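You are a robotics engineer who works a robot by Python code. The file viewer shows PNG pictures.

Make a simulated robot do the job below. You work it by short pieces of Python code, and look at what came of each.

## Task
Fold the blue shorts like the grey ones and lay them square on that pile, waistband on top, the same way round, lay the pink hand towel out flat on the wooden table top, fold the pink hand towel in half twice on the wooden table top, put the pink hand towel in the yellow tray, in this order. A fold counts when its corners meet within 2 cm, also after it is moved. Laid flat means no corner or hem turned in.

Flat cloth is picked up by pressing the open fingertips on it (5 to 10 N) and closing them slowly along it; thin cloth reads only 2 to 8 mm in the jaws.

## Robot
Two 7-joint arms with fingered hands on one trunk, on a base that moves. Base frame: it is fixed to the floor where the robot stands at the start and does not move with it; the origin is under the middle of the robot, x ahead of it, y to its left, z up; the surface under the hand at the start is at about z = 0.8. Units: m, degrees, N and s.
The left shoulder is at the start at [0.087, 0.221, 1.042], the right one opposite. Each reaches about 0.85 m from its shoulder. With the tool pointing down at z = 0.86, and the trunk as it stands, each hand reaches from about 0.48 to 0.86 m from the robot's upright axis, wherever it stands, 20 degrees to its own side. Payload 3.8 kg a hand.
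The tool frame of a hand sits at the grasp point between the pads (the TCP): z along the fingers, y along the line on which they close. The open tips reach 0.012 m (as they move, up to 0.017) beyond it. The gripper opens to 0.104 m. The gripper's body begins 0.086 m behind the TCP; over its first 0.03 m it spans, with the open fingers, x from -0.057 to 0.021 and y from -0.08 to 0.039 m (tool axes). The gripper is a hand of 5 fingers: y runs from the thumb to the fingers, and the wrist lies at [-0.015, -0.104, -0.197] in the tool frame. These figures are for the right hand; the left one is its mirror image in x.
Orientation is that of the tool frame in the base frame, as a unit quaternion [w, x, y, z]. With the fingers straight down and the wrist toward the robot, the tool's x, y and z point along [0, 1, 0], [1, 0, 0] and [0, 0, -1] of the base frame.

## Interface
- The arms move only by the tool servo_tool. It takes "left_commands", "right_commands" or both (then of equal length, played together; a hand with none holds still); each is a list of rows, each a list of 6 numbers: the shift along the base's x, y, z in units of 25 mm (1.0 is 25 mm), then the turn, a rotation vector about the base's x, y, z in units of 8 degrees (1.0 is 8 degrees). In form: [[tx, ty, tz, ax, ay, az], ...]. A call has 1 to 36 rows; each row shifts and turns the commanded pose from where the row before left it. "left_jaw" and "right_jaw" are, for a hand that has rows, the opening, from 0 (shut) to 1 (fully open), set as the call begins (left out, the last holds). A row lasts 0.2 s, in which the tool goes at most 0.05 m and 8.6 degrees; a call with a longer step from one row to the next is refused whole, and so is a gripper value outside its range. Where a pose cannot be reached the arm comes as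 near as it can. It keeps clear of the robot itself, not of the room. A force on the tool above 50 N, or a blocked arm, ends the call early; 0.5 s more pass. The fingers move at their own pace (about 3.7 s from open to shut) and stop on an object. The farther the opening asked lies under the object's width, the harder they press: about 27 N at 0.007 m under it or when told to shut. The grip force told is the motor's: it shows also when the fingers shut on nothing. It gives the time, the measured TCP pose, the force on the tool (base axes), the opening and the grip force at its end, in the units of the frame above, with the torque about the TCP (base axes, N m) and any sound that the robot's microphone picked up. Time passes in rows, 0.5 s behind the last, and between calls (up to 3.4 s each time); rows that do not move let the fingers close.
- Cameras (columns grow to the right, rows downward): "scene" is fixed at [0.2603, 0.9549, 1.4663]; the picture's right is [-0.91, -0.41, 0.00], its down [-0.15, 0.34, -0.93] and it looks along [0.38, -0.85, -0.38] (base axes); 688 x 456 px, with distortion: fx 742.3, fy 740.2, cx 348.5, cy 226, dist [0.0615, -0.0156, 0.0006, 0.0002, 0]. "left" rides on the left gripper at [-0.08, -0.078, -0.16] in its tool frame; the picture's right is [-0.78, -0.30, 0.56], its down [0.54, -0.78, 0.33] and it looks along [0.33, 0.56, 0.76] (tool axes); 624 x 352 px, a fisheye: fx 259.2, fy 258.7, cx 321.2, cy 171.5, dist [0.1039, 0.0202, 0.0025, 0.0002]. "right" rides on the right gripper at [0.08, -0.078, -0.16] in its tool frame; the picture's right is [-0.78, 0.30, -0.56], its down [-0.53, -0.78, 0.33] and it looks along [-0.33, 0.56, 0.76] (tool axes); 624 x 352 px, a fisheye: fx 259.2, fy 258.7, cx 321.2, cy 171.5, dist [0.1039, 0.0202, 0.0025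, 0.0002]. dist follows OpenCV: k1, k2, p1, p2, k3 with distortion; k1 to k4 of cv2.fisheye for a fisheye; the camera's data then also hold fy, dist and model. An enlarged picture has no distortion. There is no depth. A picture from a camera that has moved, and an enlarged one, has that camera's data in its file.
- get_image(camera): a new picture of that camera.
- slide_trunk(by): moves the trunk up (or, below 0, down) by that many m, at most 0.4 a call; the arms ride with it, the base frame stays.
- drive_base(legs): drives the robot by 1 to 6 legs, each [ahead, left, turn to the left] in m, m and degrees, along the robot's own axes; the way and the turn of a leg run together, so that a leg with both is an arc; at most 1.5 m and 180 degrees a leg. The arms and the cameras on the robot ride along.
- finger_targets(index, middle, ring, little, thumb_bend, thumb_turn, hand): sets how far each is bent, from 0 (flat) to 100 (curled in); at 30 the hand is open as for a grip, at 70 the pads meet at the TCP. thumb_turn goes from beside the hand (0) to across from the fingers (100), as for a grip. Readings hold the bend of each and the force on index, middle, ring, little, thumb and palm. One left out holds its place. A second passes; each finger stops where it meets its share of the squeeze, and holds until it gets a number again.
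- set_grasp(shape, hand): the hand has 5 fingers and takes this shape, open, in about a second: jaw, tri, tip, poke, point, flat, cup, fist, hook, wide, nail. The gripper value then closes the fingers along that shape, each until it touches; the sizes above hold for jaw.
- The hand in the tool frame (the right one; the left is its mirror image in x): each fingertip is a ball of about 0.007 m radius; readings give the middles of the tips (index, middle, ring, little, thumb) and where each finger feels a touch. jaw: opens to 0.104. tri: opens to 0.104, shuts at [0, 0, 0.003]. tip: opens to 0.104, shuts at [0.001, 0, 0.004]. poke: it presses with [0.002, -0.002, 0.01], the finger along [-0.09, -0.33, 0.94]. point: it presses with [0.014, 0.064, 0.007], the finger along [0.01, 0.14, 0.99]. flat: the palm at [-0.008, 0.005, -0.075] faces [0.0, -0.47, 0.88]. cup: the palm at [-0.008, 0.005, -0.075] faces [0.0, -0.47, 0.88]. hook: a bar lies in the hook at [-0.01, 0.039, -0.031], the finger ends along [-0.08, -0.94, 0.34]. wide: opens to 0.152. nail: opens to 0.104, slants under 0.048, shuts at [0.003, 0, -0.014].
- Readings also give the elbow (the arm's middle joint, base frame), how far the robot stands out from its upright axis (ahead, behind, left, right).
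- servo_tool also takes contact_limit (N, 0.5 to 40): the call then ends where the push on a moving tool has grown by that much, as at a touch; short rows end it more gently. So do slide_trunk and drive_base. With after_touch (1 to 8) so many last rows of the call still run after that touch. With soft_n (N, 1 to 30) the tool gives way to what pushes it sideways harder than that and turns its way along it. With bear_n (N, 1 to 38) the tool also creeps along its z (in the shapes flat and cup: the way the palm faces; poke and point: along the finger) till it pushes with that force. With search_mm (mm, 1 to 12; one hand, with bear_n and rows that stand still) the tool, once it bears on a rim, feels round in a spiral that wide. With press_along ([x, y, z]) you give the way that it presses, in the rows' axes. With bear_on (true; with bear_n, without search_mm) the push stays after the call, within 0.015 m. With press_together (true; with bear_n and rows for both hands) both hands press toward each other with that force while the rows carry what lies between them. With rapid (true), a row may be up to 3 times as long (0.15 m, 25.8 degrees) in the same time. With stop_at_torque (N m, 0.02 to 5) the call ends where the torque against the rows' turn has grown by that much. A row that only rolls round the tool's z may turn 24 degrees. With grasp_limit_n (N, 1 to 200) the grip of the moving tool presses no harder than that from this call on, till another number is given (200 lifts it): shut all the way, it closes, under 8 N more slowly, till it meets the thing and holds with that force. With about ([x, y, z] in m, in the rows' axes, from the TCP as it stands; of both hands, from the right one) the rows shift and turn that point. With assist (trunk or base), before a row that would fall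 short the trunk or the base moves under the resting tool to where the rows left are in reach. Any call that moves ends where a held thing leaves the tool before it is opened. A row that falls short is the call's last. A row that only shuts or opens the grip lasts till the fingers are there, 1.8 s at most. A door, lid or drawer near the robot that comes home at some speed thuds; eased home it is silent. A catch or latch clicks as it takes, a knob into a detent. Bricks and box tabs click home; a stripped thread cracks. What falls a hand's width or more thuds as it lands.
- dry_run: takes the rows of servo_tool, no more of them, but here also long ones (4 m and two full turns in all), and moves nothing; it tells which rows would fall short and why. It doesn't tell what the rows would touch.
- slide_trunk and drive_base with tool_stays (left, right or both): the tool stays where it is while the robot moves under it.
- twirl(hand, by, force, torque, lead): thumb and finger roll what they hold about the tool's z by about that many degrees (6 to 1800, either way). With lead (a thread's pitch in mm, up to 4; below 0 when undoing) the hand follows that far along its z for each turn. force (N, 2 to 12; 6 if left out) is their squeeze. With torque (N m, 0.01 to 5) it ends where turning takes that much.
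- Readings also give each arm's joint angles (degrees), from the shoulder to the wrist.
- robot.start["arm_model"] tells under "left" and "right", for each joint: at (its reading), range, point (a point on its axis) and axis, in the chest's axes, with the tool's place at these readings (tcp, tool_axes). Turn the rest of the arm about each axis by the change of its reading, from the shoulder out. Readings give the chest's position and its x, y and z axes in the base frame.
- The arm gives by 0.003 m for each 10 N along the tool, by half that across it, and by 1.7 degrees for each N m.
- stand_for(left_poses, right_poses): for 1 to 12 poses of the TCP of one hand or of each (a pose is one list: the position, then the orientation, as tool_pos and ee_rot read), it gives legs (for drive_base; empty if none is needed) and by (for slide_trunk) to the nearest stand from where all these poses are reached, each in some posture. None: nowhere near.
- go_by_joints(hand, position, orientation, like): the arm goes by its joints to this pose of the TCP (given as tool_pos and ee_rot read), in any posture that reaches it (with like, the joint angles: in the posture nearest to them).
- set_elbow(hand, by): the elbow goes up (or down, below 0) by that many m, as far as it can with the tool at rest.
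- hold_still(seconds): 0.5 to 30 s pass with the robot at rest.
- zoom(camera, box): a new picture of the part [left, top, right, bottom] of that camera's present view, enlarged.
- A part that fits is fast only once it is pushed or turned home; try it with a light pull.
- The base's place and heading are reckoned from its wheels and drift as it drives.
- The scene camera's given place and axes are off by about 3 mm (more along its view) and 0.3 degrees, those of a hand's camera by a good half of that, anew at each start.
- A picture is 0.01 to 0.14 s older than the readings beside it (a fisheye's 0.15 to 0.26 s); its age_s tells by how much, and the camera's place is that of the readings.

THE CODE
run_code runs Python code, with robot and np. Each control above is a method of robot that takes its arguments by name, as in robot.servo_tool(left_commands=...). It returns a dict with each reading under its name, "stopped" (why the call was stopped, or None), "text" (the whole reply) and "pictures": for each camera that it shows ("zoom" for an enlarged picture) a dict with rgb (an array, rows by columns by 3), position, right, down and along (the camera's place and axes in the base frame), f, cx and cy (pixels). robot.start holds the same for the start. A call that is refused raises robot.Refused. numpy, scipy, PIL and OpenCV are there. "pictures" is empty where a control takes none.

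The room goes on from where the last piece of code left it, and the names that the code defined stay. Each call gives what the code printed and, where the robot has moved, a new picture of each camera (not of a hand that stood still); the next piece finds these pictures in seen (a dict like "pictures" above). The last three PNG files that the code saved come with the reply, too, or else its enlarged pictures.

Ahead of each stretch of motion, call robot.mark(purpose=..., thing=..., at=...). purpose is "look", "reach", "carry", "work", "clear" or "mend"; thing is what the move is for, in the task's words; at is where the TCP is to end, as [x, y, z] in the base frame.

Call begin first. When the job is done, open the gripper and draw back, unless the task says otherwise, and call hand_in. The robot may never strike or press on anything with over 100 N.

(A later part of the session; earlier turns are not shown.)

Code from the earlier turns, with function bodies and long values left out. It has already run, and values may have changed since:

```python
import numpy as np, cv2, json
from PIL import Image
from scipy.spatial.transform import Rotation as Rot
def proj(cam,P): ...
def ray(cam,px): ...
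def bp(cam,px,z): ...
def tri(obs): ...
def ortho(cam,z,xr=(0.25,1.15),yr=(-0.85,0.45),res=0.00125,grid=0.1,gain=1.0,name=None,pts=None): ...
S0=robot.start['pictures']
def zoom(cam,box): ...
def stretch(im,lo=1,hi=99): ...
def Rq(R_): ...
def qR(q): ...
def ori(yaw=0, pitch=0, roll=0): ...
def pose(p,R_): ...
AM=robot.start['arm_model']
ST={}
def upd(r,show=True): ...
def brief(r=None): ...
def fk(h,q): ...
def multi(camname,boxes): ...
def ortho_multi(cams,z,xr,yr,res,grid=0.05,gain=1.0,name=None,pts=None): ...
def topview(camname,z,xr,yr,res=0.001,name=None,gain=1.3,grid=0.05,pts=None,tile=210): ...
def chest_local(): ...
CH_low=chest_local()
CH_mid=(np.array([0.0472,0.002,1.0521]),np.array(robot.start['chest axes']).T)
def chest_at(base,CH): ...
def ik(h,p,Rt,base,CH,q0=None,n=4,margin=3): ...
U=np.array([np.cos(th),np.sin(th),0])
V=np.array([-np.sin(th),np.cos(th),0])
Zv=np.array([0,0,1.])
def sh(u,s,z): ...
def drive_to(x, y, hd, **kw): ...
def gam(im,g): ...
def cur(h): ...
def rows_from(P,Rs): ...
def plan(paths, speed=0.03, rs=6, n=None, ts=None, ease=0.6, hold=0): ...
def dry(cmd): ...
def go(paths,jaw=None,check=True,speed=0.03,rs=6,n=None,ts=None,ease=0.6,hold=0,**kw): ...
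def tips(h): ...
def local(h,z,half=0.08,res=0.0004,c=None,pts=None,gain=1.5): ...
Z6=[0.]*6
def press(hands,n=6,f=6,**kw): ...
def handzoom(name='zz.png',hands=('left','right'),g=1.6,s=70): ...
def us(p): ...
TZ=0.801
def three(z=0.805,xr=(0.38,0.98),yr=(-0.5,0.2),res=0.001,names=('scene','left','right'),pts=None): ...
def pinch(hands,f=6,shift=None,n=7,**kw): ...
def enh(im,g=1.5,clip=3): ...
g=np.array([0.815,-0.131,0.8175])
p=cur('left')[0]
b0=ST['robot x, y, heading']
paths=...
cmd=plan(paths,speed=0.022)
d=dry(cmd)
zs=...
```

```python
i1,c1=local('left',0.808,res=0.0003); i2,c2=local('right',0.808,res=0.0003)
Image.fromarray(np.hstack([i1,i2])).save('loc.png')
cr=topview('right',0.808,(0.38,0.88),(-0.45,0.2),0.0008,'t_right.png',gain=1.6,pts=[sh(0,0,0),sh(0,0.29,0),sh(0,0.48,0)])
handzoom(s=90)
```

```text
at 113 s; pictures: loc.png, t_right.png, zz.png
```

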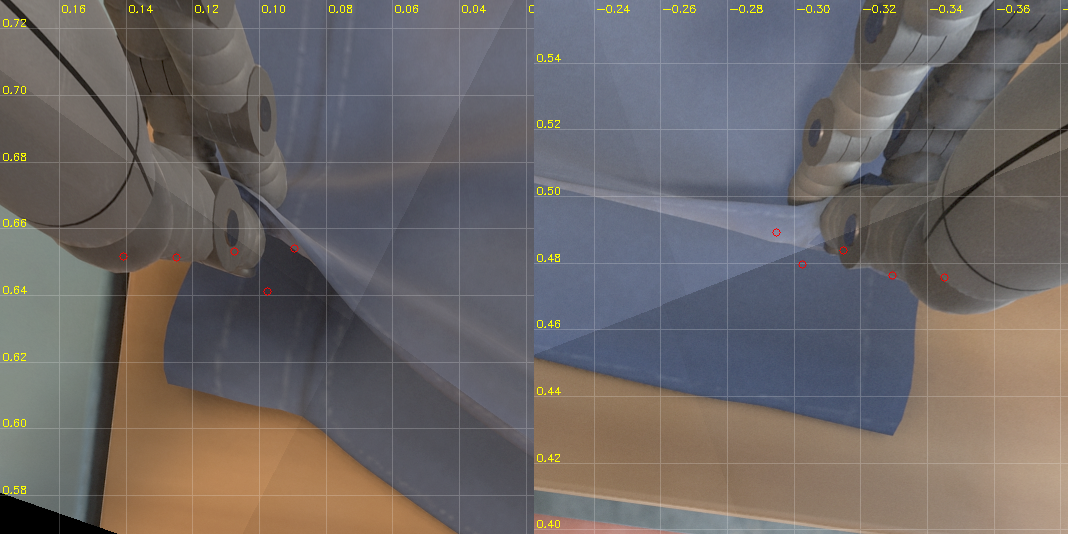

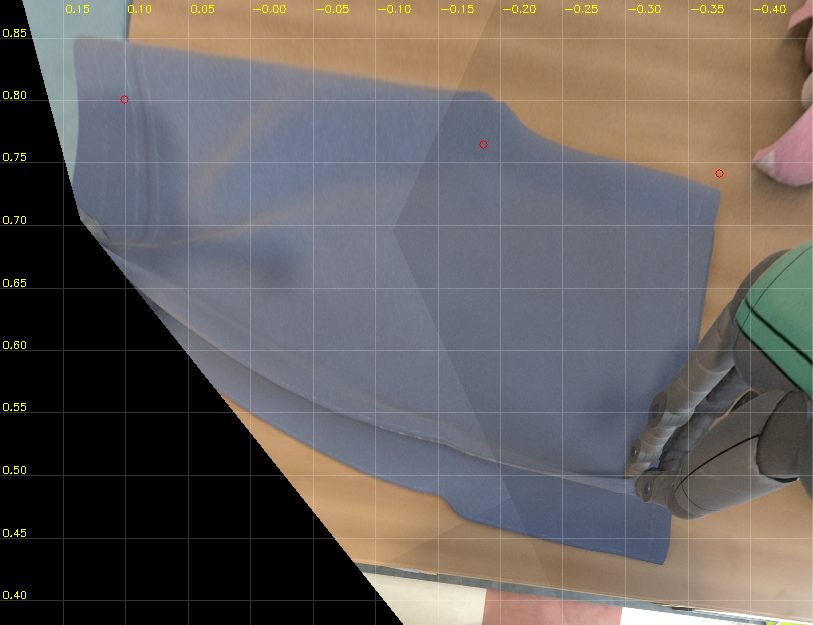

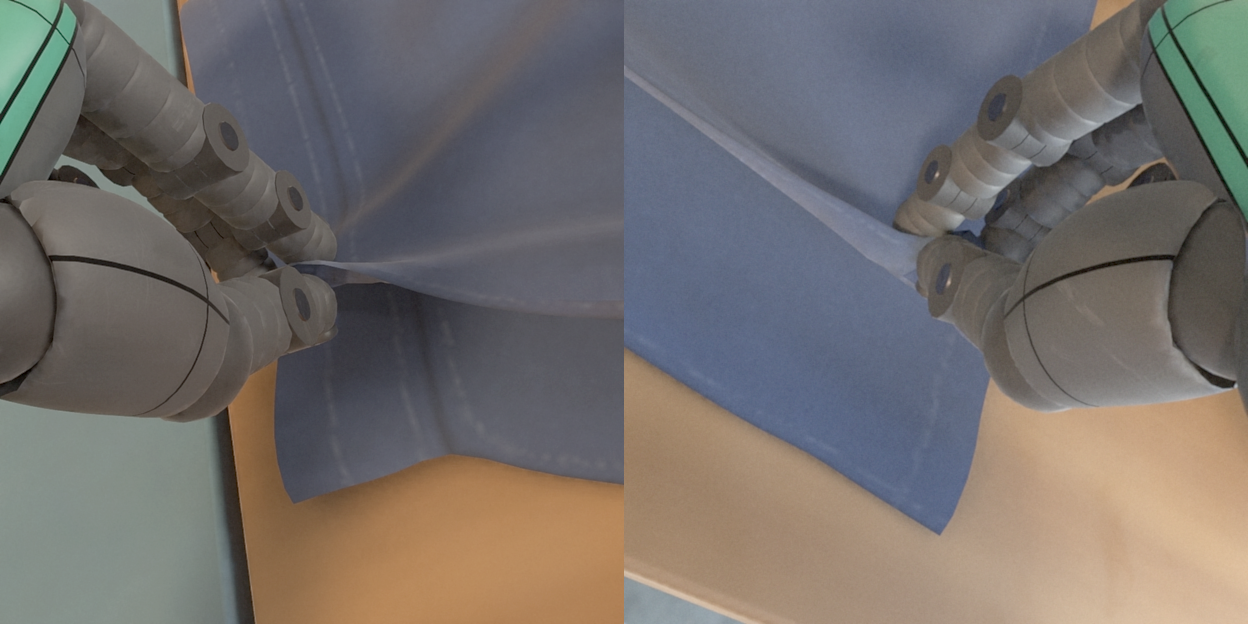

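```python
pl=cur('left')[0]-U*0.031; pl[2]=0.823
pr=cur('right')[0]-U*0.041+V*0.003; pr[2]=0.821
paths=dict(left=[(pl,ori(-7,15))],right=[(pr,ori(-7,0))])
cmd=plan(paths,speed=0.01); d=dry(cmd)
if 'every row is in reach' in d['text']:
    r=go(paths,speed=0.01)
    handzoom('z1.png',s=90)
    pl=cur('left')[0]; pr=cur('right')[0]
    robot.mark(purpose='clear',thing='blue shorts',at=(pr+[0.01,0,0.09]).tolist())
    # keep the fingers where they are while the thumbs swing clear
    r=go(dict(left=[(pl-U*0.008+Zv*0.006,None)],right=[(pr-U*0.005+Zv*0.003,None)]),jaw=dict(left=0.3,right=0.3),n=4,hold=1)
    pl=cur('left')[0]; pr=cur('right')[0]
    r=go(dict(left=[(pl+Zv*0.04,None),(pl+Zv*0.08,None)],right=[(pr+Zv*0.04+U*0.003,None),(pr+Zv*0.08+U*0.02,ori(-7,3))]),speed=0.025)
    zs=zoom('scene',[240,240,560,430]); Image.fromarray(gam(zs['rgb'],1.5)).save('zs.png')
    cr=topview('right',0.808,(0.38,0.88),(-0.45,0.2),0.0008,'t_right.png',gain=1.6)
```

```text
DRY every row is in reach
left fingertips at the last pose, as now bent (base frame): [[0.623, 0.094, 0.819], [0.623, 0.111, 0.819], [0.62, 0.128, 0.822], [0.621, 0.144, 0.834], [0.61, 0.101, 0.816]]
right fingertips at the last pose, as now bent (base frame): [[0.448, -0.286, 0.816], [0.444, -0.307, 0.817], [0.436, -0.322, 0.82], [0.436, -0.337, 0.833], [0.439, -0.294, 0.821]]
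extra {"left joints allow a turn about the tool's z of": [180.0, -150.0], "right joints allow a turn about the tool's z of": [100.0, -240.0], 'stops so far': 1}
left [0.6179 0.1012 0.8226] F [0.4, -1.0, 0.5] w 0.0 g 27.0 q [118.2, 60.3, -79.7, 108.7, 60.4, -60.7, 44.4] ff [0.0, 0.0, 0.1, 0.0, 0.0, 0.1]
right [ 0.4383 -0.2945  0.8217] F [1.5, 0.6, 1.6] w 0.0 g 26.7 q [109.5, 66.8, -58.6, 141.0, 69.9, -101.8, 76.5] ff [0.1, 0.1, 0.0, 0.0, 0.0, 0.0]
base [-0.0552, -0.1332, 3.4] t 114.8
left err [ 0.0002 -0.0003 -0.0004] elbow [0.222, 0.3429, 0.9232]
right err [-0.0002 -0.0004  0.0007] elbow [0.2489, -0.5968, 0.9111]
extra {"left joints allow a turn about the tool's z of": [180.0, -150.0], "right joints allow a turn about the tool's z of": [100.0, -240.0], 'stops so far': 1}
left [0.6097 0.1025 0.8278] F [-0.1, 0.2, 0.3] w 0.0318 g 0.1 q [118.6, 61.5, -79.1, 110.4, 61.0, -61.5, 44.5] ff [0.1, 0.1, 0.0, 0.0, 0.0, 0.1]
right [ 0.4331 -0.2934  0.8246] F [-0.1, -0.4, 0.2] w 0.0309 g 0.0 q [109.9, 66.6, -58.0, 141.6, 70.9, -102.7, 77.1] ff [0.0, 0.1, 0.0, 0.0, 0.0, 0.0]
base [-0.0552, -0.1332, 3.4] t 116.2
left err [-0.0003  0.0003 -0.0008] elbow [0.216, 0.3461, 0.9239]
right err [-0.0002  0.0005 -0.0001] elbow [0.2488, -0.5971, 0.9119]
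extra {"left joints allow a turn about the tool's z of": [120.0, -150.0], "right joints allow a turn about the tool's z of": [70.0, -200.0], 'stops so far': 1}
left [0.6105 0.1024 0.908 ] F [-0.1, 0.2, 0.4] w 0.0315 g 0.0 q [126.5, 57.7, -75.5, 104.5, 69.4, -69.2, 39.1] ff [0.0, 0.0, 0.0, 0.0, 0.0, 0.0]
right [ 0.4525 -0.2962  0.9043] F [-0.2, -0.5, 0.0] w 0.0309 g 0.1 q [122.4, 61.6, -57.6, 132.1, 76.8, -107.5, 72.2] ff [0.0, 0.0, 0.0, 0.0, 0.1, 0.1]
base [-0.0552, -0.1332, 3.4] t 117.7
left err [ 0.0008 -0.0001  0.0002] elbow [0.229, 0.336, 0.9519]
right err [-0.0004 -0.0003 -0.0003] elbow [0.267, -0.582, 0.946]
at 118 s; pictures: scene, right, left, z1.png, zs.png, t_right.png
```

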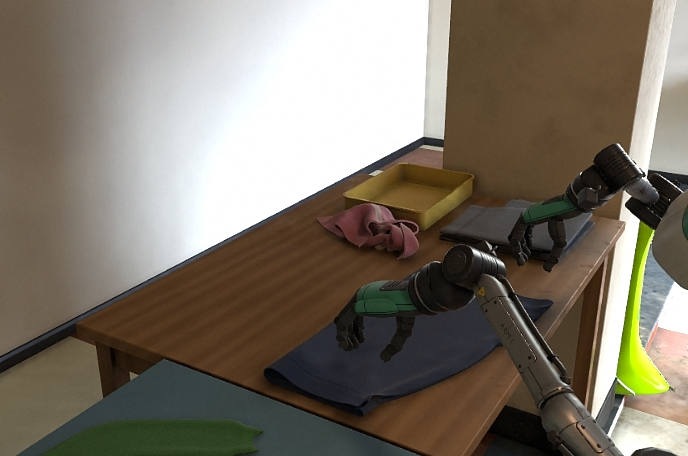

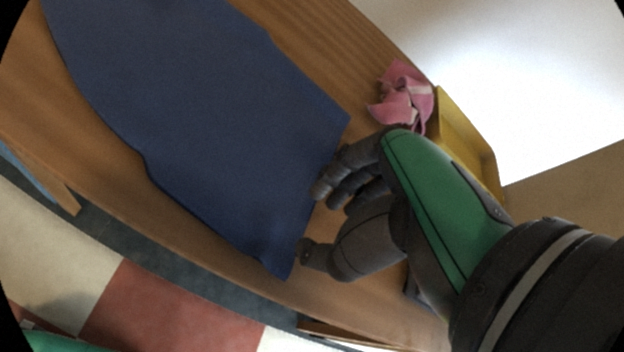

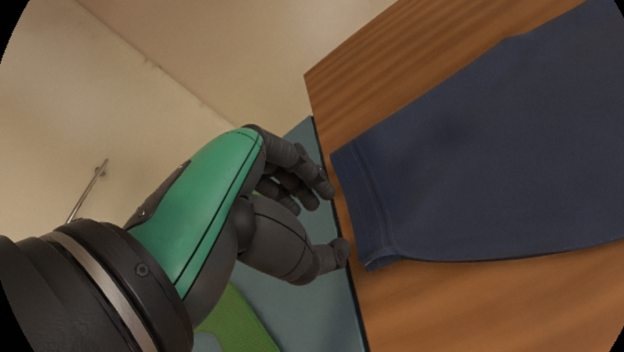

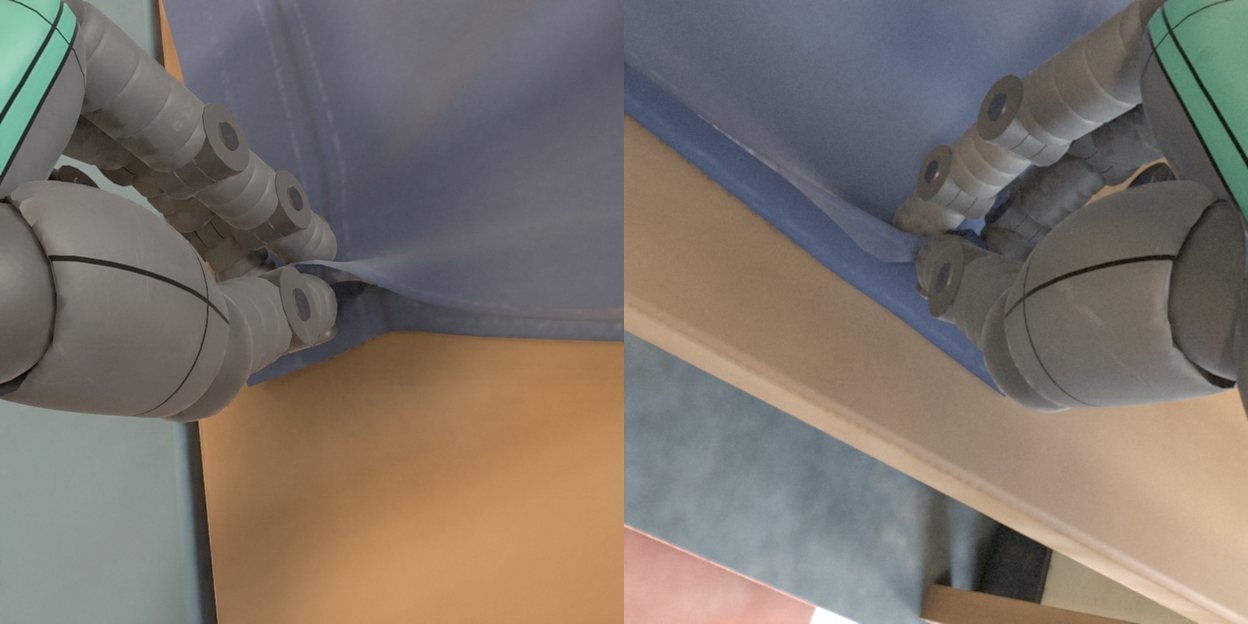

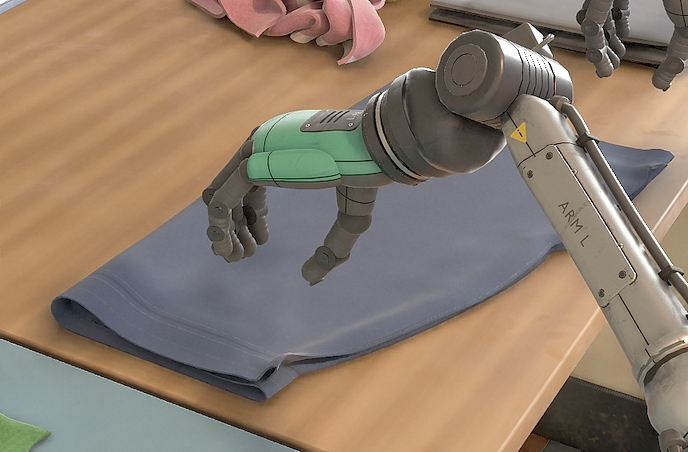

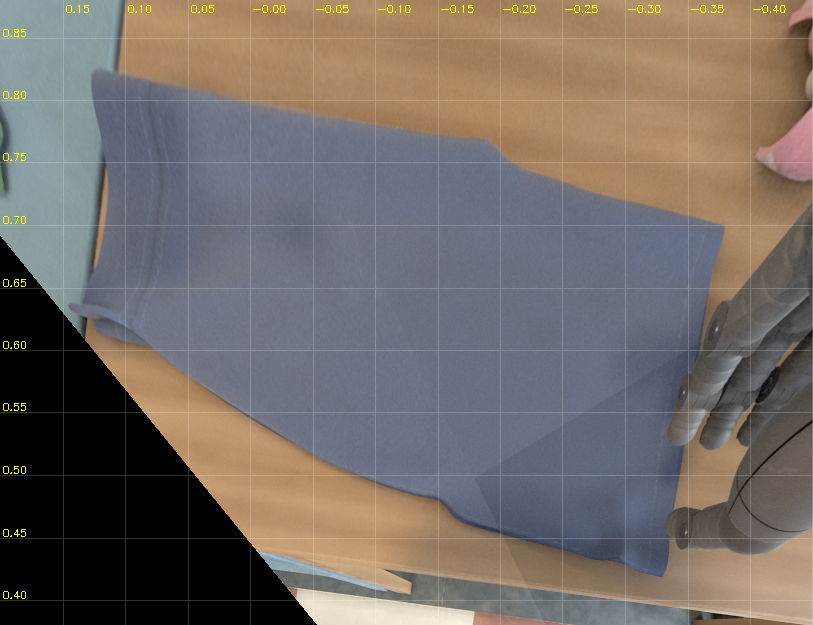

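```python
g=zoom('scene',[335,370,405,420]); f=zoom('scene',[505,280,565,320])
Image.fromarray(np.hstack([enh(g['rgb'],1.6,2)[:450],enh(f['rgb'],1.6,2)[:450]])).save('a.png')
a=zoom('right',[230,220,320,310]); b=zoom('right',[300,80,380,160]); d=zoom('left',[335,215,425,305])
Image.fromarray(np.hstack([enh(a['rgb'],1.6,2),enh(b['rgb'],1.6,2),enh(d['rgb'],1.6,2)])).save('b.png')
cs=topview('scene',0.808,(0.38,0.88),(-0.45,0.2),0.0008,'t_scene.png',gain=1.6)
```

```text
at 118 s; pictures: a.png, b.png, t_scene.png
```

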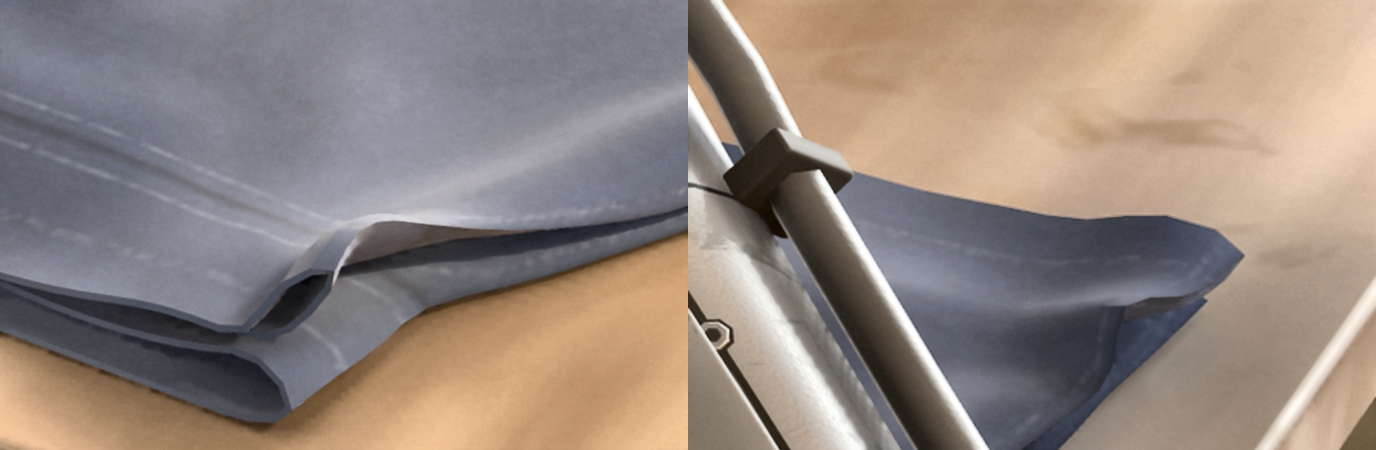

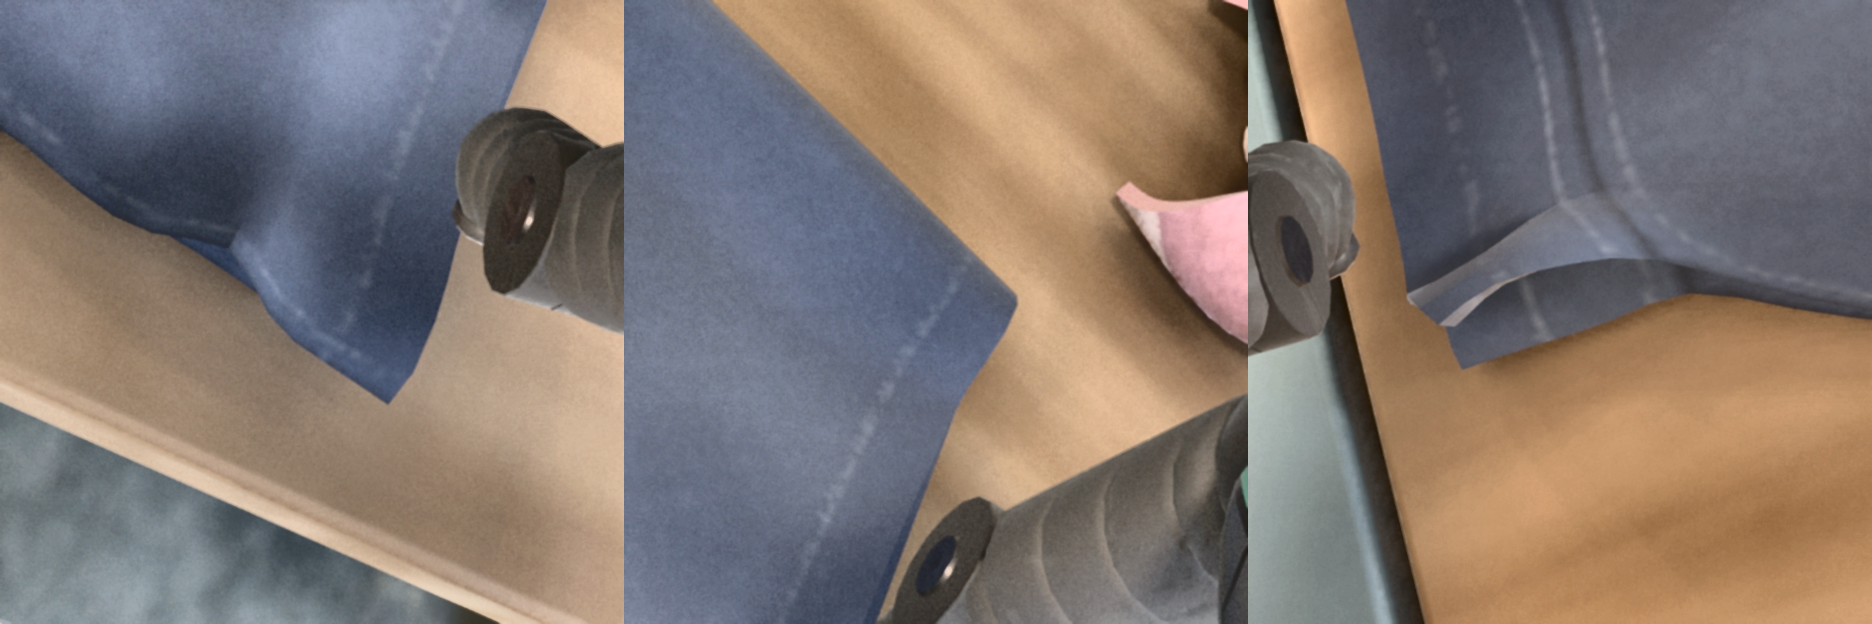

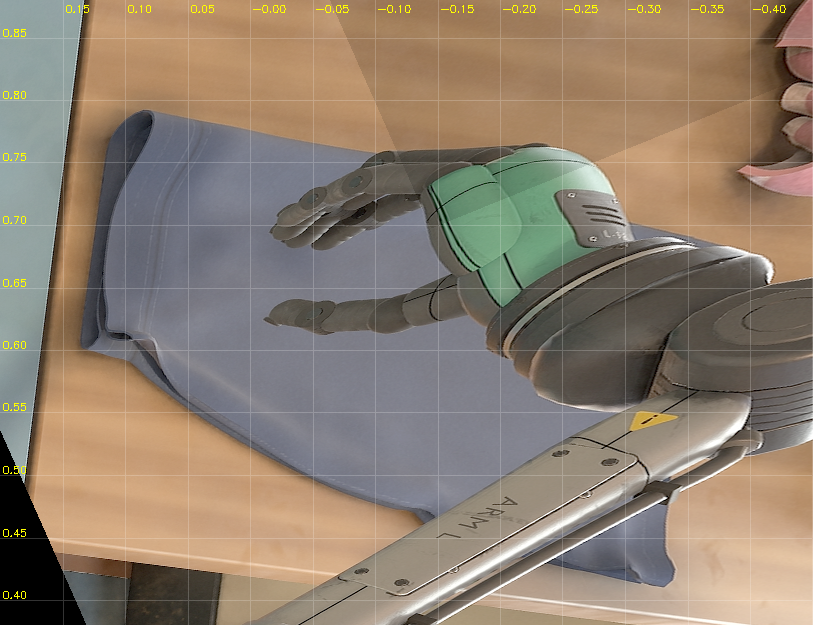

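```python
import itertools,time
def swivel_ik(h,p,Rt,base,CH,psis=np.radians(np.arange(-180,180,10))):
    """all arm postures for a pose: list of (q, elbow, wrist) by elbow swivel"""
    cp,cR=chest_at(base,CH); pl=cR.T@(np.array(p)-cp); Rl=cR.T@Rt
    m=AM[h]; A=[np.array(a)/np.linalg.norm(a) for a in m['axis']]; P=[np.array(a) for a in m['point']]
    S=P[1]; E0=P[3]; W0=P[5]; T0=np.array(m['tcp']); R0_=np.array(m['tool_axes']).T
    Wt=pl+Rl@(R0_.T@(W0-T0)); d=np.linalg.norm(Wt-S)
    return S,Wt,d
def best_ik(h,p,Rt,base,CH,seeds):
    out=[]
    for s in seeds:
        e,q,el=ik(h,p,Rt,base,CH,s,n=1,margin=4)
        out.append((e,q,el))
        if e<1e-3: break
    return min(out,key=lambda t:t[0])
SL=[[120,40,-70,80,60,-75,20],[130,10,-90,55,65,-100,60]]; SR=[[120,40,-60,80,50,-80,40],[130,0,-90,55,65,-100,100]]
gl=np.array([0.775,0.088,0.815]); gr=np.array([0.632,0.108,0.815])
t0=time.time()
for CH,nm in((CH_mid,'mid'),(CH_low,'low')):
  for hd in(-10,-25,-40):
    for bx,by in((0.15,0.2),(0.15,0.32),(0.08,0.32),(0.15,0.44),(0.08,0.44)):
        a=best_ik('left',gl,ori(-97,25),(bx,by,hd),CH,SL); b=best_ik('right',gr,ori(-58,25),(bx,by,hd),CH,SR)
        print(nm,hd,bx,by,'L',round(a[0],3),a[1].round(),a[2].round(2),'R',round(b[0],3),b[1].round(),b[2].round(2))
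print(time.time()-t0)
```

```text
mid -10 0.15 0.2 L 0.0 [ 84.  25. -66.  61. 123. -61. -70.] [0.55 0.46 0.95] R 0.0 [ 124.   -5. -119.  101.   72. -111.  148.] [ 0.48 -0.03  1.12]
mid -10 0.15 0.32 L 0.0 [ 90.   3. -71.  38. 125. -58. -73.] [0.55 0.46 0.97] R 0.0 [ 122.   19. -121.  117.   57. -111.  143.] [ 0.46 -0.03  1.11]
mid -10 0.08 0.32 L 0.032 [ 96.  -8. -84.  11. 144. -61. -87.] [0.47 0.41 1.  ] R 0.0 [ 111.   20. -111.  101.   44. -111.  128.] [ 0.39 -0.03  1.06]
mid -10 0.15 0.44 L 0.031 [ 96. -19. -90.  13. 147. -49. -81.] [0.51 0.48 1.  ] R 0.0 [ 108.   49. -109.  124.   30. -111.  121.] [ 0.37 -0.03  1.04]
mid -10 0.08 0.44 L 0.073 [ 95. -18. -81.  11. 138. -45. -83.] [0.44 0.48 1.  ] R 0.0 [  88.   43.  -85.  108.   16. -109.  104.] [ 0.32 -0.    0.97]
mid -25 0.15 0.2 L 0.0 [ 81.  55. -70.  81. 132. -52. -69.] [0.58 0.49 0.97] R 0.002 [ 117.  -19. -112.   87.   60. -111.  136.] [ 0.43 -0.04  1.08]
mid -25 0.15 0.32 L 0.0 [ 85.  35. -72.  68. 124. -48. -63.] [0.6  0.52 0.96] R 0.0 [ 113.    4. -111.  103.   46. -111.  130.] [ 0.4  -0.03  1.07]
mid -25 0.08 0.32 L 0.0 [ 90.  20. -66.  34. 126. -63. -77.] [0.53 0.44 0.98] R 0.0 [  96.    1.  -95.   85.   24. -111.  109.] [ 0.34 -0.02  0.99]
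mid -25 0.15 0.44 L 0.0 [ 86.   7. -57.  38. 108. -54. -65.] [0.58 0.5  0.96] R 0.0 [  89.   29.  -89.  110.   15. -111.  104.] [ 0.32 -0.01  0.97]
mid -25 0.08 0.44 L 0.028 [ 96.  -1. -77.  11. 137. -54. -83.] [0.5  0.45 1.  ] R 0.0 [  90.   19.  -86.   93.   14. -103.   99.] [0.28 0.03 0.96]
mid -40 0.15 0.2 L 0.0 [ 78.  83. -75.  94. 148. -45. -78.] [0.59 0.5  1.02] R 0.04 [  91.  -19.  -96.   88.   21. -111.  112.] [ 0.35 -0.09  0.97]
mid -40 0.15 0.32 L 0.0 [ 77.  63. -67.  86. 129. -42. -61.] [0.63 0.53 0.98] R 0.0 [ 102.  -11. -102.   89.   32. -109.  115.] [ 0.34 -0.02  1.02]
mid -40 0.08 0.32 L 0.0 [ 74.  51. -53.  64. 122. -57. -67.] [0.56 0.48 0.95] R 0.002 [  89.  -19.  -90.   68.   12. -102.   98.] [0.28 0.03 0.96]
mid -40 0.15 0.44 L 0.0 [ 83.  41. -68.  68. 119. -42. -55.] [0.64 0.54 0.96] R 0.0 [  89.    8.  -90.   96.   13. -104.   98.] [0.28 0.03 0.96]
mid -40 0.08 0.44 L 0.0 [ 88.  29. -64.  37. 124. -55. -72.] [0.56 0.48 0.97] R 0.0 [ 93.  -3. -92.  75.  17. -94.  97.] [0.25 0.07 0.98]
low -10 0.15 0.2 L 0.0 [ 90.  26. -42.  81. 103. -73. -46.] [0.59 0.46 0.81] R 0.0 [ 159.   -3. -111.  110.   92. -111.  145.] [ 0.47 -0.04  1.1 ]
low -10 0.15 0.32 L 0.0 [ 99.  10. -52.  66. 100. -66. -45.] [0.6  0.5  0.84] R 0.0 [ 159.   21. -117.  127.   79. -110.  141.] [ 0.44 -0.03  1.09]
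low -10 0.08 0.32 L 0.0 [109.  -4. -44.  27. 100. -74. -66.] [0.53 0.42 0.9 ] R 0.0 [ 149.   20. -114.  113.   68. -111.  130.] [ 0.4  -0.04  1.06]
low -10 0.15 0.44 L 0.0 [112. -16. -56.  25. 106. -61. -59.] [0.57 0.48 0.91] R 0.0 [ 155.   49. -120.  136.   57. -111.  123.] [ 0.38 -0.03  1.03]
low -10 0.08 0.44 L 0.036 [117. -19. -68.  11. 124. -57. -70.] [0.49 0.47 0.93] R 0.0 [ 140.   46. -108.  121.   48. -111.  113.] [ 0.35 -0.02  1.  ]
low -25 0.15 0.2 L 0.0 [ 79.  55. -35.  97. 113. -67. -44.] [0.61 0.49 0.82] R 0.0 [ 154.  -18. -103.   95.   83. -111.  135.] [ 0.43 -0.04  1.07]
low -25 0.15 0.32 L 0.0 [ 89.  37. -44.  87. 100. -64. -37.] [0.64 0.51 0.82] R 0.0 [ 148.    4. -106.  112.   71. -111.  132.] [ 0.41 -0.04  1.06]
low -25 0.08 0.32 L 0.0 [ 97.  30. -45.  65. 104. -69. -50.] [0.58 0.47 0.84] R 0.0 [ 139.    1. -103.   96.   59. -111.  120.] [ 0.37 -0.03  1.02]
low -25 0.15 0.44 L 0.0 [ 98.  17. -50.  66.  93. -61. -38.] [0.64 0.52 0.84] R 0.0 [ 139.   29. -104.  122.   52. -111.  117.] [ 0.36 -0.03  1.01]
low -25 0.08 0.44 L 0.0 [108.   7. -48.  35. 100. -66. -57.] [0.57 0.47 0.89] R 0.0 [ 126.   23.  -94.  105.   40. -111.  105.] [ 0.32 -0.01  0.96]
low -40 0.15 0.2 L 0.0 [114.  94. -82. 107. 141. -54. -59.] [0.59 0.5  0.92] R 0.049 [ 137.  -19.  -90.   97.   59. -111.  123.] [ 0.38 -0.12  1.01]
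low -40 0.15 0.32 L 0.0 [ 85.  71. -47. 101. 118. -52. -40.] [0.65 0.54 0.87] R 0.0 [ 140.  -12.  -97.   97.   59. -111.  120.] [ 0.37 -0.03  1.02]
low -40 0.08 0.32 L 0.0 [ 96.  64. -56.  82. 124. -59. -51.] [0.6  0.5  0.88] R 0.0 [ 125.  -19.  -91.   78.   40. -111.  104.] [ 0.32 -0.01  0.95]
low -40 0.15 0.44 L 0.0 [ 90.  46. -46.  87.  98. -57. -31.] [0.68 0.54 0.84] R 0.0 [ 129.    8.  -94.  106.   43. -109.  107.] [ 0.32 -0.01  0.97]
low -40 0.08 0.44 L 0.0 [ 98.  41. -50.  66. 106. -61. -45.] [0.61 0.51 0.86] R 0.0 [ 124.   -1.  -91.   87.   36. -104.   98.] [0.28 0.03 0.95]
3.5411503314971924
at 118 s; pictures: none, as the robot has not moved
```

```python
sc=robot.get_image(camera='scene')['pictures']['scene']
def onplane(cam,px,n,p0):
    w=ray(cam,px); t=((p0-cam['position'])@n)/(w@n); return cam['position']+t*w
pz=zoom('scene',[430,150,650,300]); Image.fromarray(pz['rgb']).save('pz.png')
for px in((650,30),(640,110),(447,60),(446,140)):
    print(px,[onplane(sc,px,V,np.array([0.59,y,0])).round(3) for y in(-0.845,-0.86)])
cr=topview('right',0.825,(0.25,1.1),(-1.0,-0.35),0.001,'t_right.png',gain=1.4)
cs=topview('scene',0.825,(0.25,1.1),(-1.0,-0.35),0.001,'t_scene.png',gain=1.4)
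```

```text
(650, 30) [array([ 0.338, -0.814,  1.249]), array([ 0.339, -0.829,  1.247])]
(640, 110) [array([ 0.333, -0.813,  1.076]), array([ 0.333, -0.828,  1.073])]
(447, 60) [array([ 0.799, -0.871,  1.148]), array([ 0.804, -0.887,  1.145])]
(446, 140) [array([ 0.79 , -0.87 ,  0.942]), array([ 0.795, -0.885,  0.938])]
at 118 s; pictures: pz.png, t_right.png, t_scene.png
```

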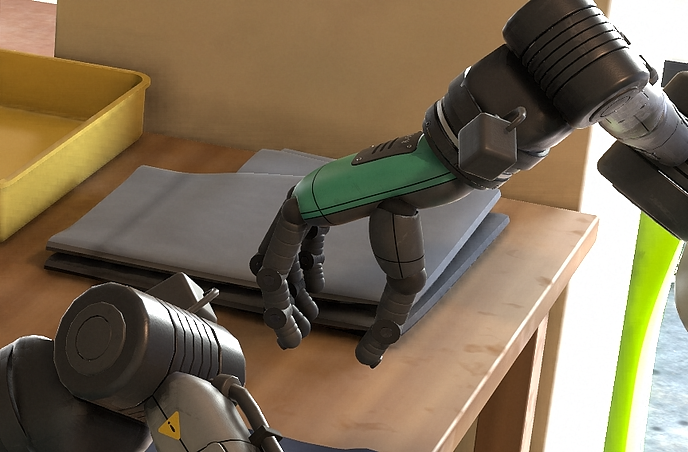

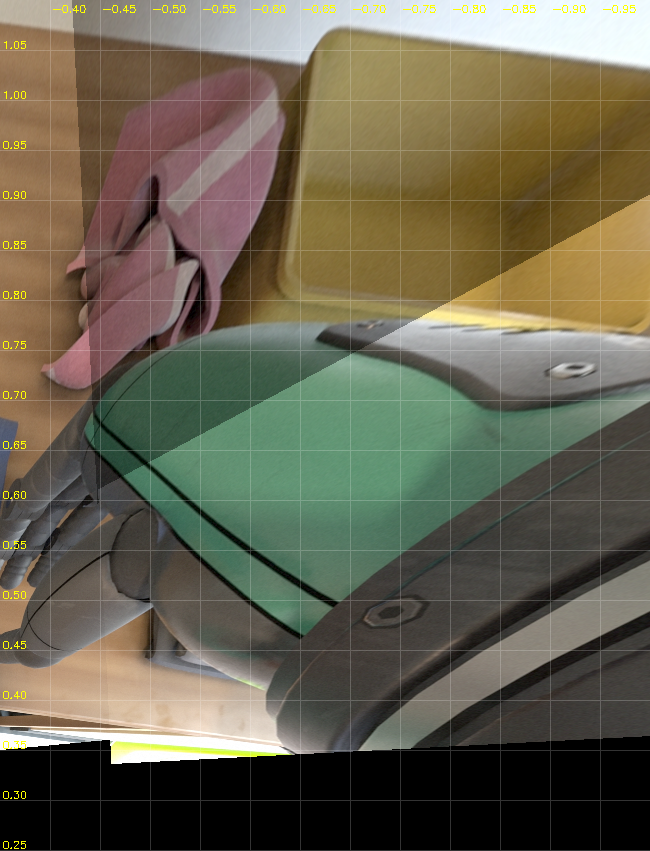

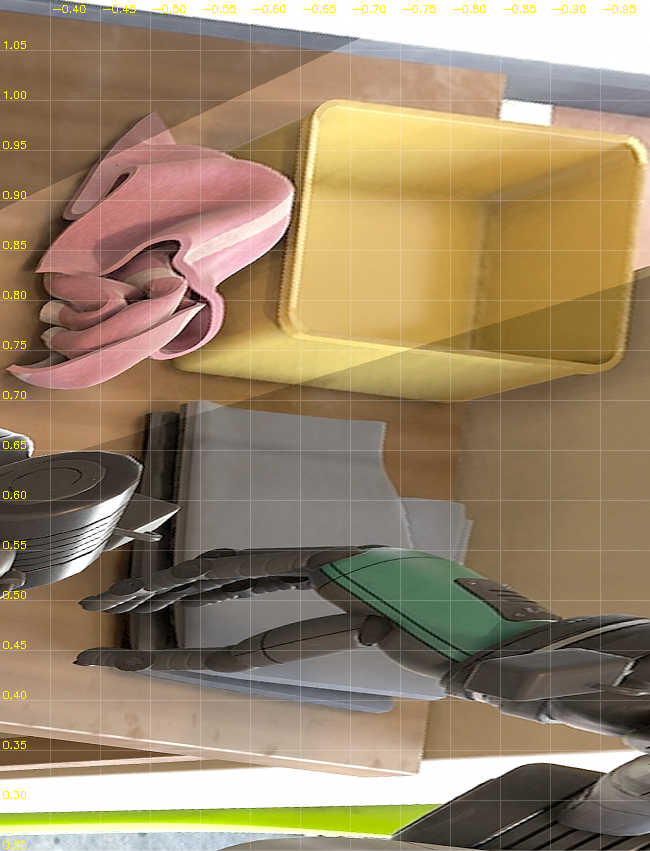

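```python
def to_cur(p,Rt,base):
    b=ST['robot x, y, heading']; Rd=Rot.from_euler('z',b[2]-base[2],degrees=True).as_matrix()
    return Rd@(np.array(p)-[base[0],base[1],0])+[b[0],b[1],0], Rd@Rt
for base in((0.13,0.33,-28),(0.15,0.38,-28),(0.12,0.38,-35),(0.15,0.42,-35),(0.15,0.3,-15),(0.17,0.36,-18)):
  for yr in(-58,-48):
    L_=pose(*to_cur(gl,ori(-97,25),base)); R_=pose(*to_cur(gr,ori(yr,25),base))
    s=robot.stand_for(left_poses=[L_],right_poses=[R_])
    a=best_ik('left',gl,ori(-97,25),base,CH_mid,SL); b=best_ik('right',gr,ori(yr,25),base,CH_mid,SR)
    print(base,yr,s['legs'],s['by'],'| L',round(a[0],3),a[1].round(),'R',round(b[0],3),b[1].round(),b[2].round(2))
```

```text
(0.13, 0.33, -28) -58 [] 0.0 | L 0.0 [ 87.  37. -73.  64. 128. -49. -66.] R 0.0 [ 106.    2. -105.   96.   37. -111.  121.] [ 0.37 -0.03  1.03]
(0.13, 0.33, -28) -48 [] 0.0 | L 0.0 [ 87.  37. -73.  64. 128. -49. -66.] R 0.0 [  90.   10.  -92.  104.   15. -110.  102.] [ 0.34 -0.06  0.96]
(0.15, 0.38, -28) -58 [] 0.0 | L 0.0 [ 85.  30. -70.  62. 120. -47. -60.] R 0.0 [ 104.   13. -103.  105.   32. -111.  118.] [ 0.36 -0.02  1.02]
(0.15, 0.38, -28) -48 [] 0.0 | L 0.0 [ 85.  30. -70.  62. 120. -47. -60.] R 0.0 [  89.   21.  -91.  111.   13. -108.  101.] [ 0.33 -0.05  0.96]
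(0.12, 0.38, -35) -58 [[0.075, 0.0, 0.0]] 0.0 | L 0.0 [ 85.  39. -70.  62. 125. -48. -64.] R 0.0 [  92.    2.  -93.   90.   17. -108.  103.] [0.31 0.   0.97]
(0.12, 0.38, -35) -48 [[0.075, 0.0, 0.0]] 0.0 | L 0.0 [ 85.  39. -70.  62. 125. -48. -64.] R 0.0 [  92.    8.  -92.   98.   15. -100.   98.] [ 0.29 -0.02  0.97]
(0.15, 0.42, -35) -58 [] 0.0 | L 0.0 [ 86.  36. -72.  65. 121. -43. -58.] R 0.0 [  88.   12.  -89.  100.   12. -109.  100.] [0.3  0.01 0.95]
(0.15, 0.42, -35) -48 [] 0.0 | L 0.0 [ 86.  36. -72.  65. 121. -43. -58.] R 0.0 [  88.   18.  -89.  106.   11. -100.   95.] [ 0.28 -0.02  0.95]
(0.15, 0.3, -15) -58 [[0.075, 0.0, 0.0]] 0.0 | L 0.0 [ 87.  19. -71.  55. 123. -55. -68.] R 0.0 [ 120.   10. -118.  110.   57. -111.  141.] [ 0.45 -0.03  1.1 ]
(0.15, 0.3, -15) -48 [[0.075, 0.0, 0.0]] 0.0 | L 0.0 [ 87.  19. -71.  55. 123. -55. -68.] R 0.0 [ 115.   18. -113.  117.   43. -111.  131.] [ 0.44 -0.07  1.07]
(0.17, 0.36, -18) -58 [[0.075, 0.0, 0.0]] 0.0 | L 0.0 [ 87.  17. -72.  56. 120. -49. -62.] R 0.0 [ 118.   20. -117.  117.   48. -111.  136.] [ 0.43 -0.03  1.09]
(0.17, 0.36, -18) -48 [[0.075, 0.0, 0.0]] 0.0 | L 0.0 [ 87.  17. -72.  56. 120. -49. -62.] R 0.0 [ 108.   29. -109.  123.   31. -111.  123.] [ 0.4  -0.07  1.04]
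at 118 s; pictures: scene
```

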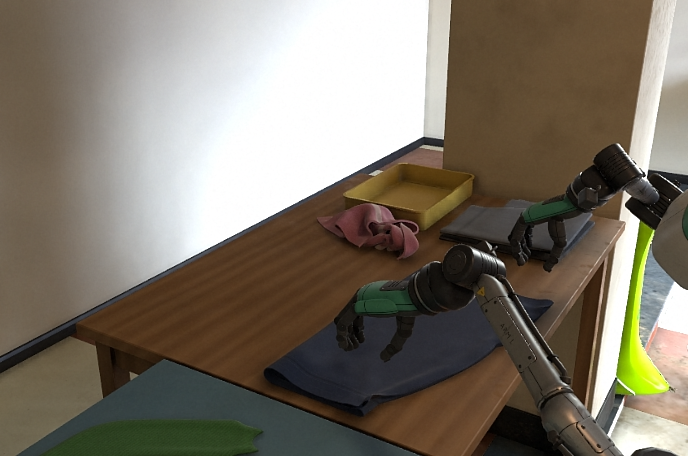

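```python
robot.mark(purpose='reach',thing='blue shorts',at=gl.tolist())
r=upd(robot.slide_trunk(by=0.1))
r=drive_to(0.15,0.40,-32)
print(ST['chest position'],ST['left_elbow'],ST['right_elbow'])
CH_mid=chest_local(); print(CH_mid)
```

```text
extra {'stops so far': 1}
left [0.6119 0.1027 1.0053] F [0.4, -0.3, 0.3] w 0.0315 g 0.0 q [87.6, 43.1, -43.7, 95.0, 52.3, -77.7, 26.8] ff [0.1, 0.0, 0.0, 0.1, 0.0, 0.1]
right [ 0.4543 -0.2961  1.0027] F [-0.3, -0.1, 0.0] w 0.0309 g 0.1 q [87.2, 50.4, -40.0, 126.5, 58.1, -113.4, 62.5] ff [0.1, 0.1, 0.0, 0.1, 0.0, 0.0]
base [-0.0551, -0.1332, 3.4] t 119.6
STOPPED: stopped in leg 1: the robot was blocked (the scanner: something stands in the base's way); the commanded pose is now the measured one
extra {'stops so far': 2, 'stopped in leg 1': "the robot was blocked (the scanner: something stands in the base's way); the commanded pose is now the measured one"}
left [0.7535 0.1886 1.0078] F [0.4, -0.1, 0.5] w 0.0315 g 0.1 q [87.8, 43.1, -43.7, 95.1, 52.3, -77.8, 26.9] ff [0.0, 0.1, 0.0, 0.0, 0.0, 0.0]
right [ 0.4454 -0.1095  1.0041] F [-0.2, 0.0, 0.2] w 0.0309 g 0.1 q [87.5, 50.3, -40.1, 126.4, 58.2, -113.6, 62.5] ff [0.1, 0.0, 0.0, 0.0, 0.1, 0.1]
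base [0.0483, 0.2471, -21.0] t 126.7
[0.0946, 0.2293, 1.0521] [0.4831, 0.516, 0.992] [0.1609, -0.26, 1.0]
(array([ 4.96037232e-02, -2.52955277e-05,  1.05210000e+00]), array([[ 9.62884201e-01, -2.54021702e-03,  2.70074860e-01],
       [ 2.42811080e-03,  1.00000990e+00,  7.34991479e-04],
       [-2.70000000e-01,  0.00000000e+00,  9.62800000e-01]]))
at 127 s; pictures: scene, right, left
```

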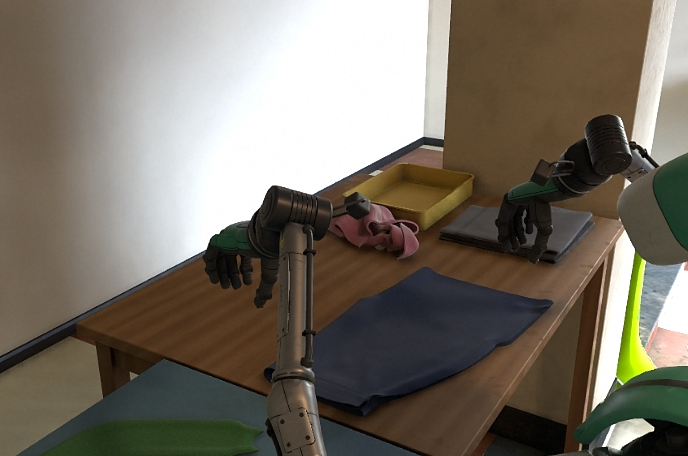

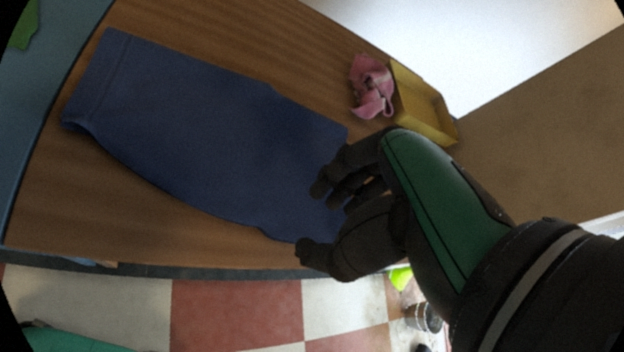

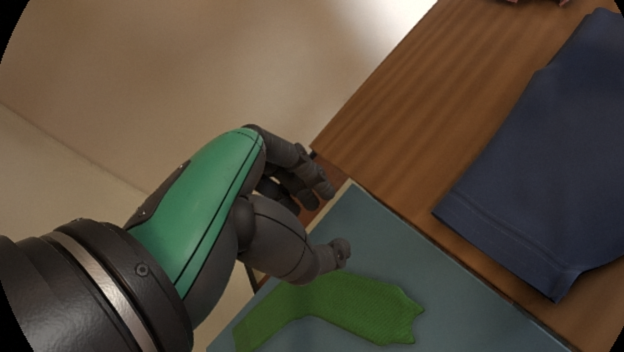

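```python
P={k:robot.get_image(camera=k)['pictures'][k] for k in('left','right','scene')}
ims=[ortho(P[k],0.8,xr=(-0.2,1.2),yr=(-0.5,1.1),res=0.003,gain=1.4) for k in('left','right','scene')]
Image.fromarray(np.hstack(ims)).save('a.png')
ims=[ortho(c,0.0,xr=(-0.6,1.2),yr=(-1.0,1.3),res=0.004,gain=1.4) for c in(P['left'],P['right'],S0['left'])]
Image.fromarray(np.hstack(ims)).save('b.png')
e=zoom('right',[0,200,150,352]); f=zoom('left',[150,200,350,352])
Image.fromarray(gam(np.hstack([e['rgb'][:470],f['rgb'][:470]]),1.5)).save('c.png')
```

```text
at 127 s; pictures: a.png, b.png, c.png
```

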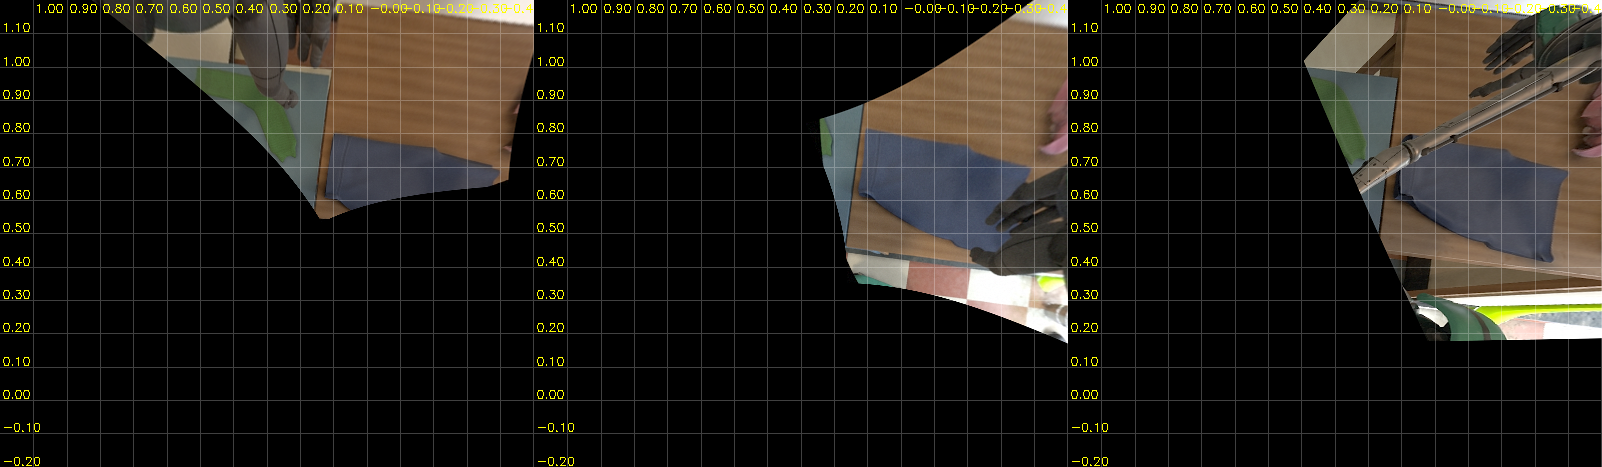

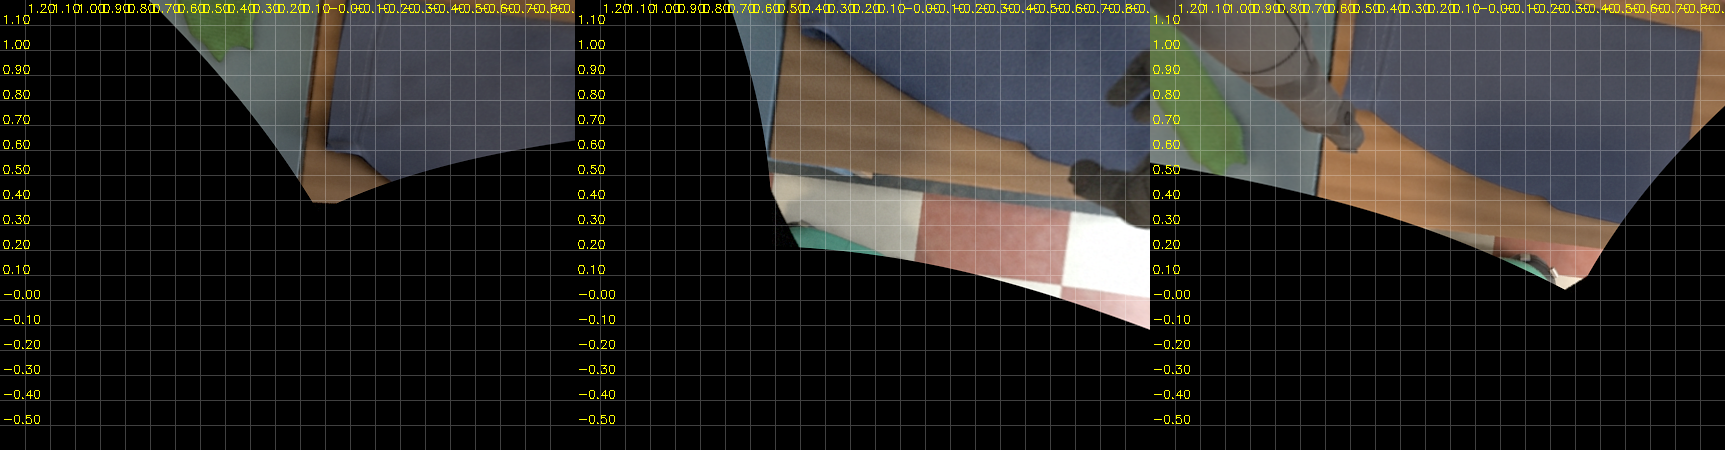

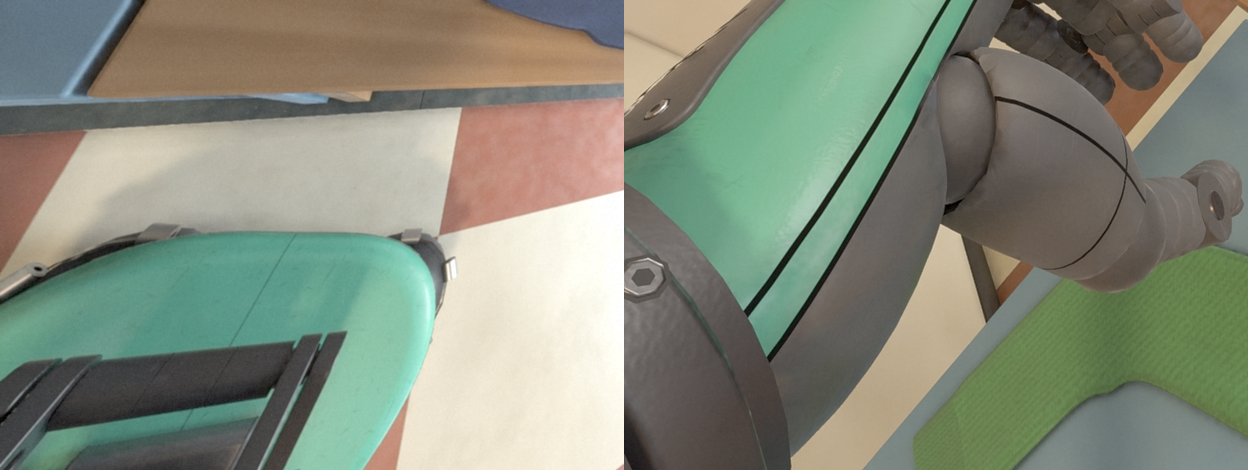

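```python
e=zoom('right',[0,100,260,352]); f=zoom('right',[0,0,200,352]); g=zoom('left',[0,150,400,352]); h_=zoom('left',[300,100,624,352])
print([z['rgb'].shape for z in(e,f,g,h_)],[z['f'] for z in(e,f,g,h_)])
Image.fromarray(gam(np.hstack([e['rgb'][:600],f['rgb'][:600]]),1.5)).save('a.png')
Image.fromarray(gam(g['rgb'],1.5)).save('b.png'); Image.fromarray(gam(h_['rgb'],1.5)).save('c.png')
```

```text
[(624, 624, 3), (624, 624, 3), (624, 624, 3), (624, 624, 3)] [243.0, 145.5, 250.2, 245.1]
at 127 s; pictures: a.png, b.png, c.png
```

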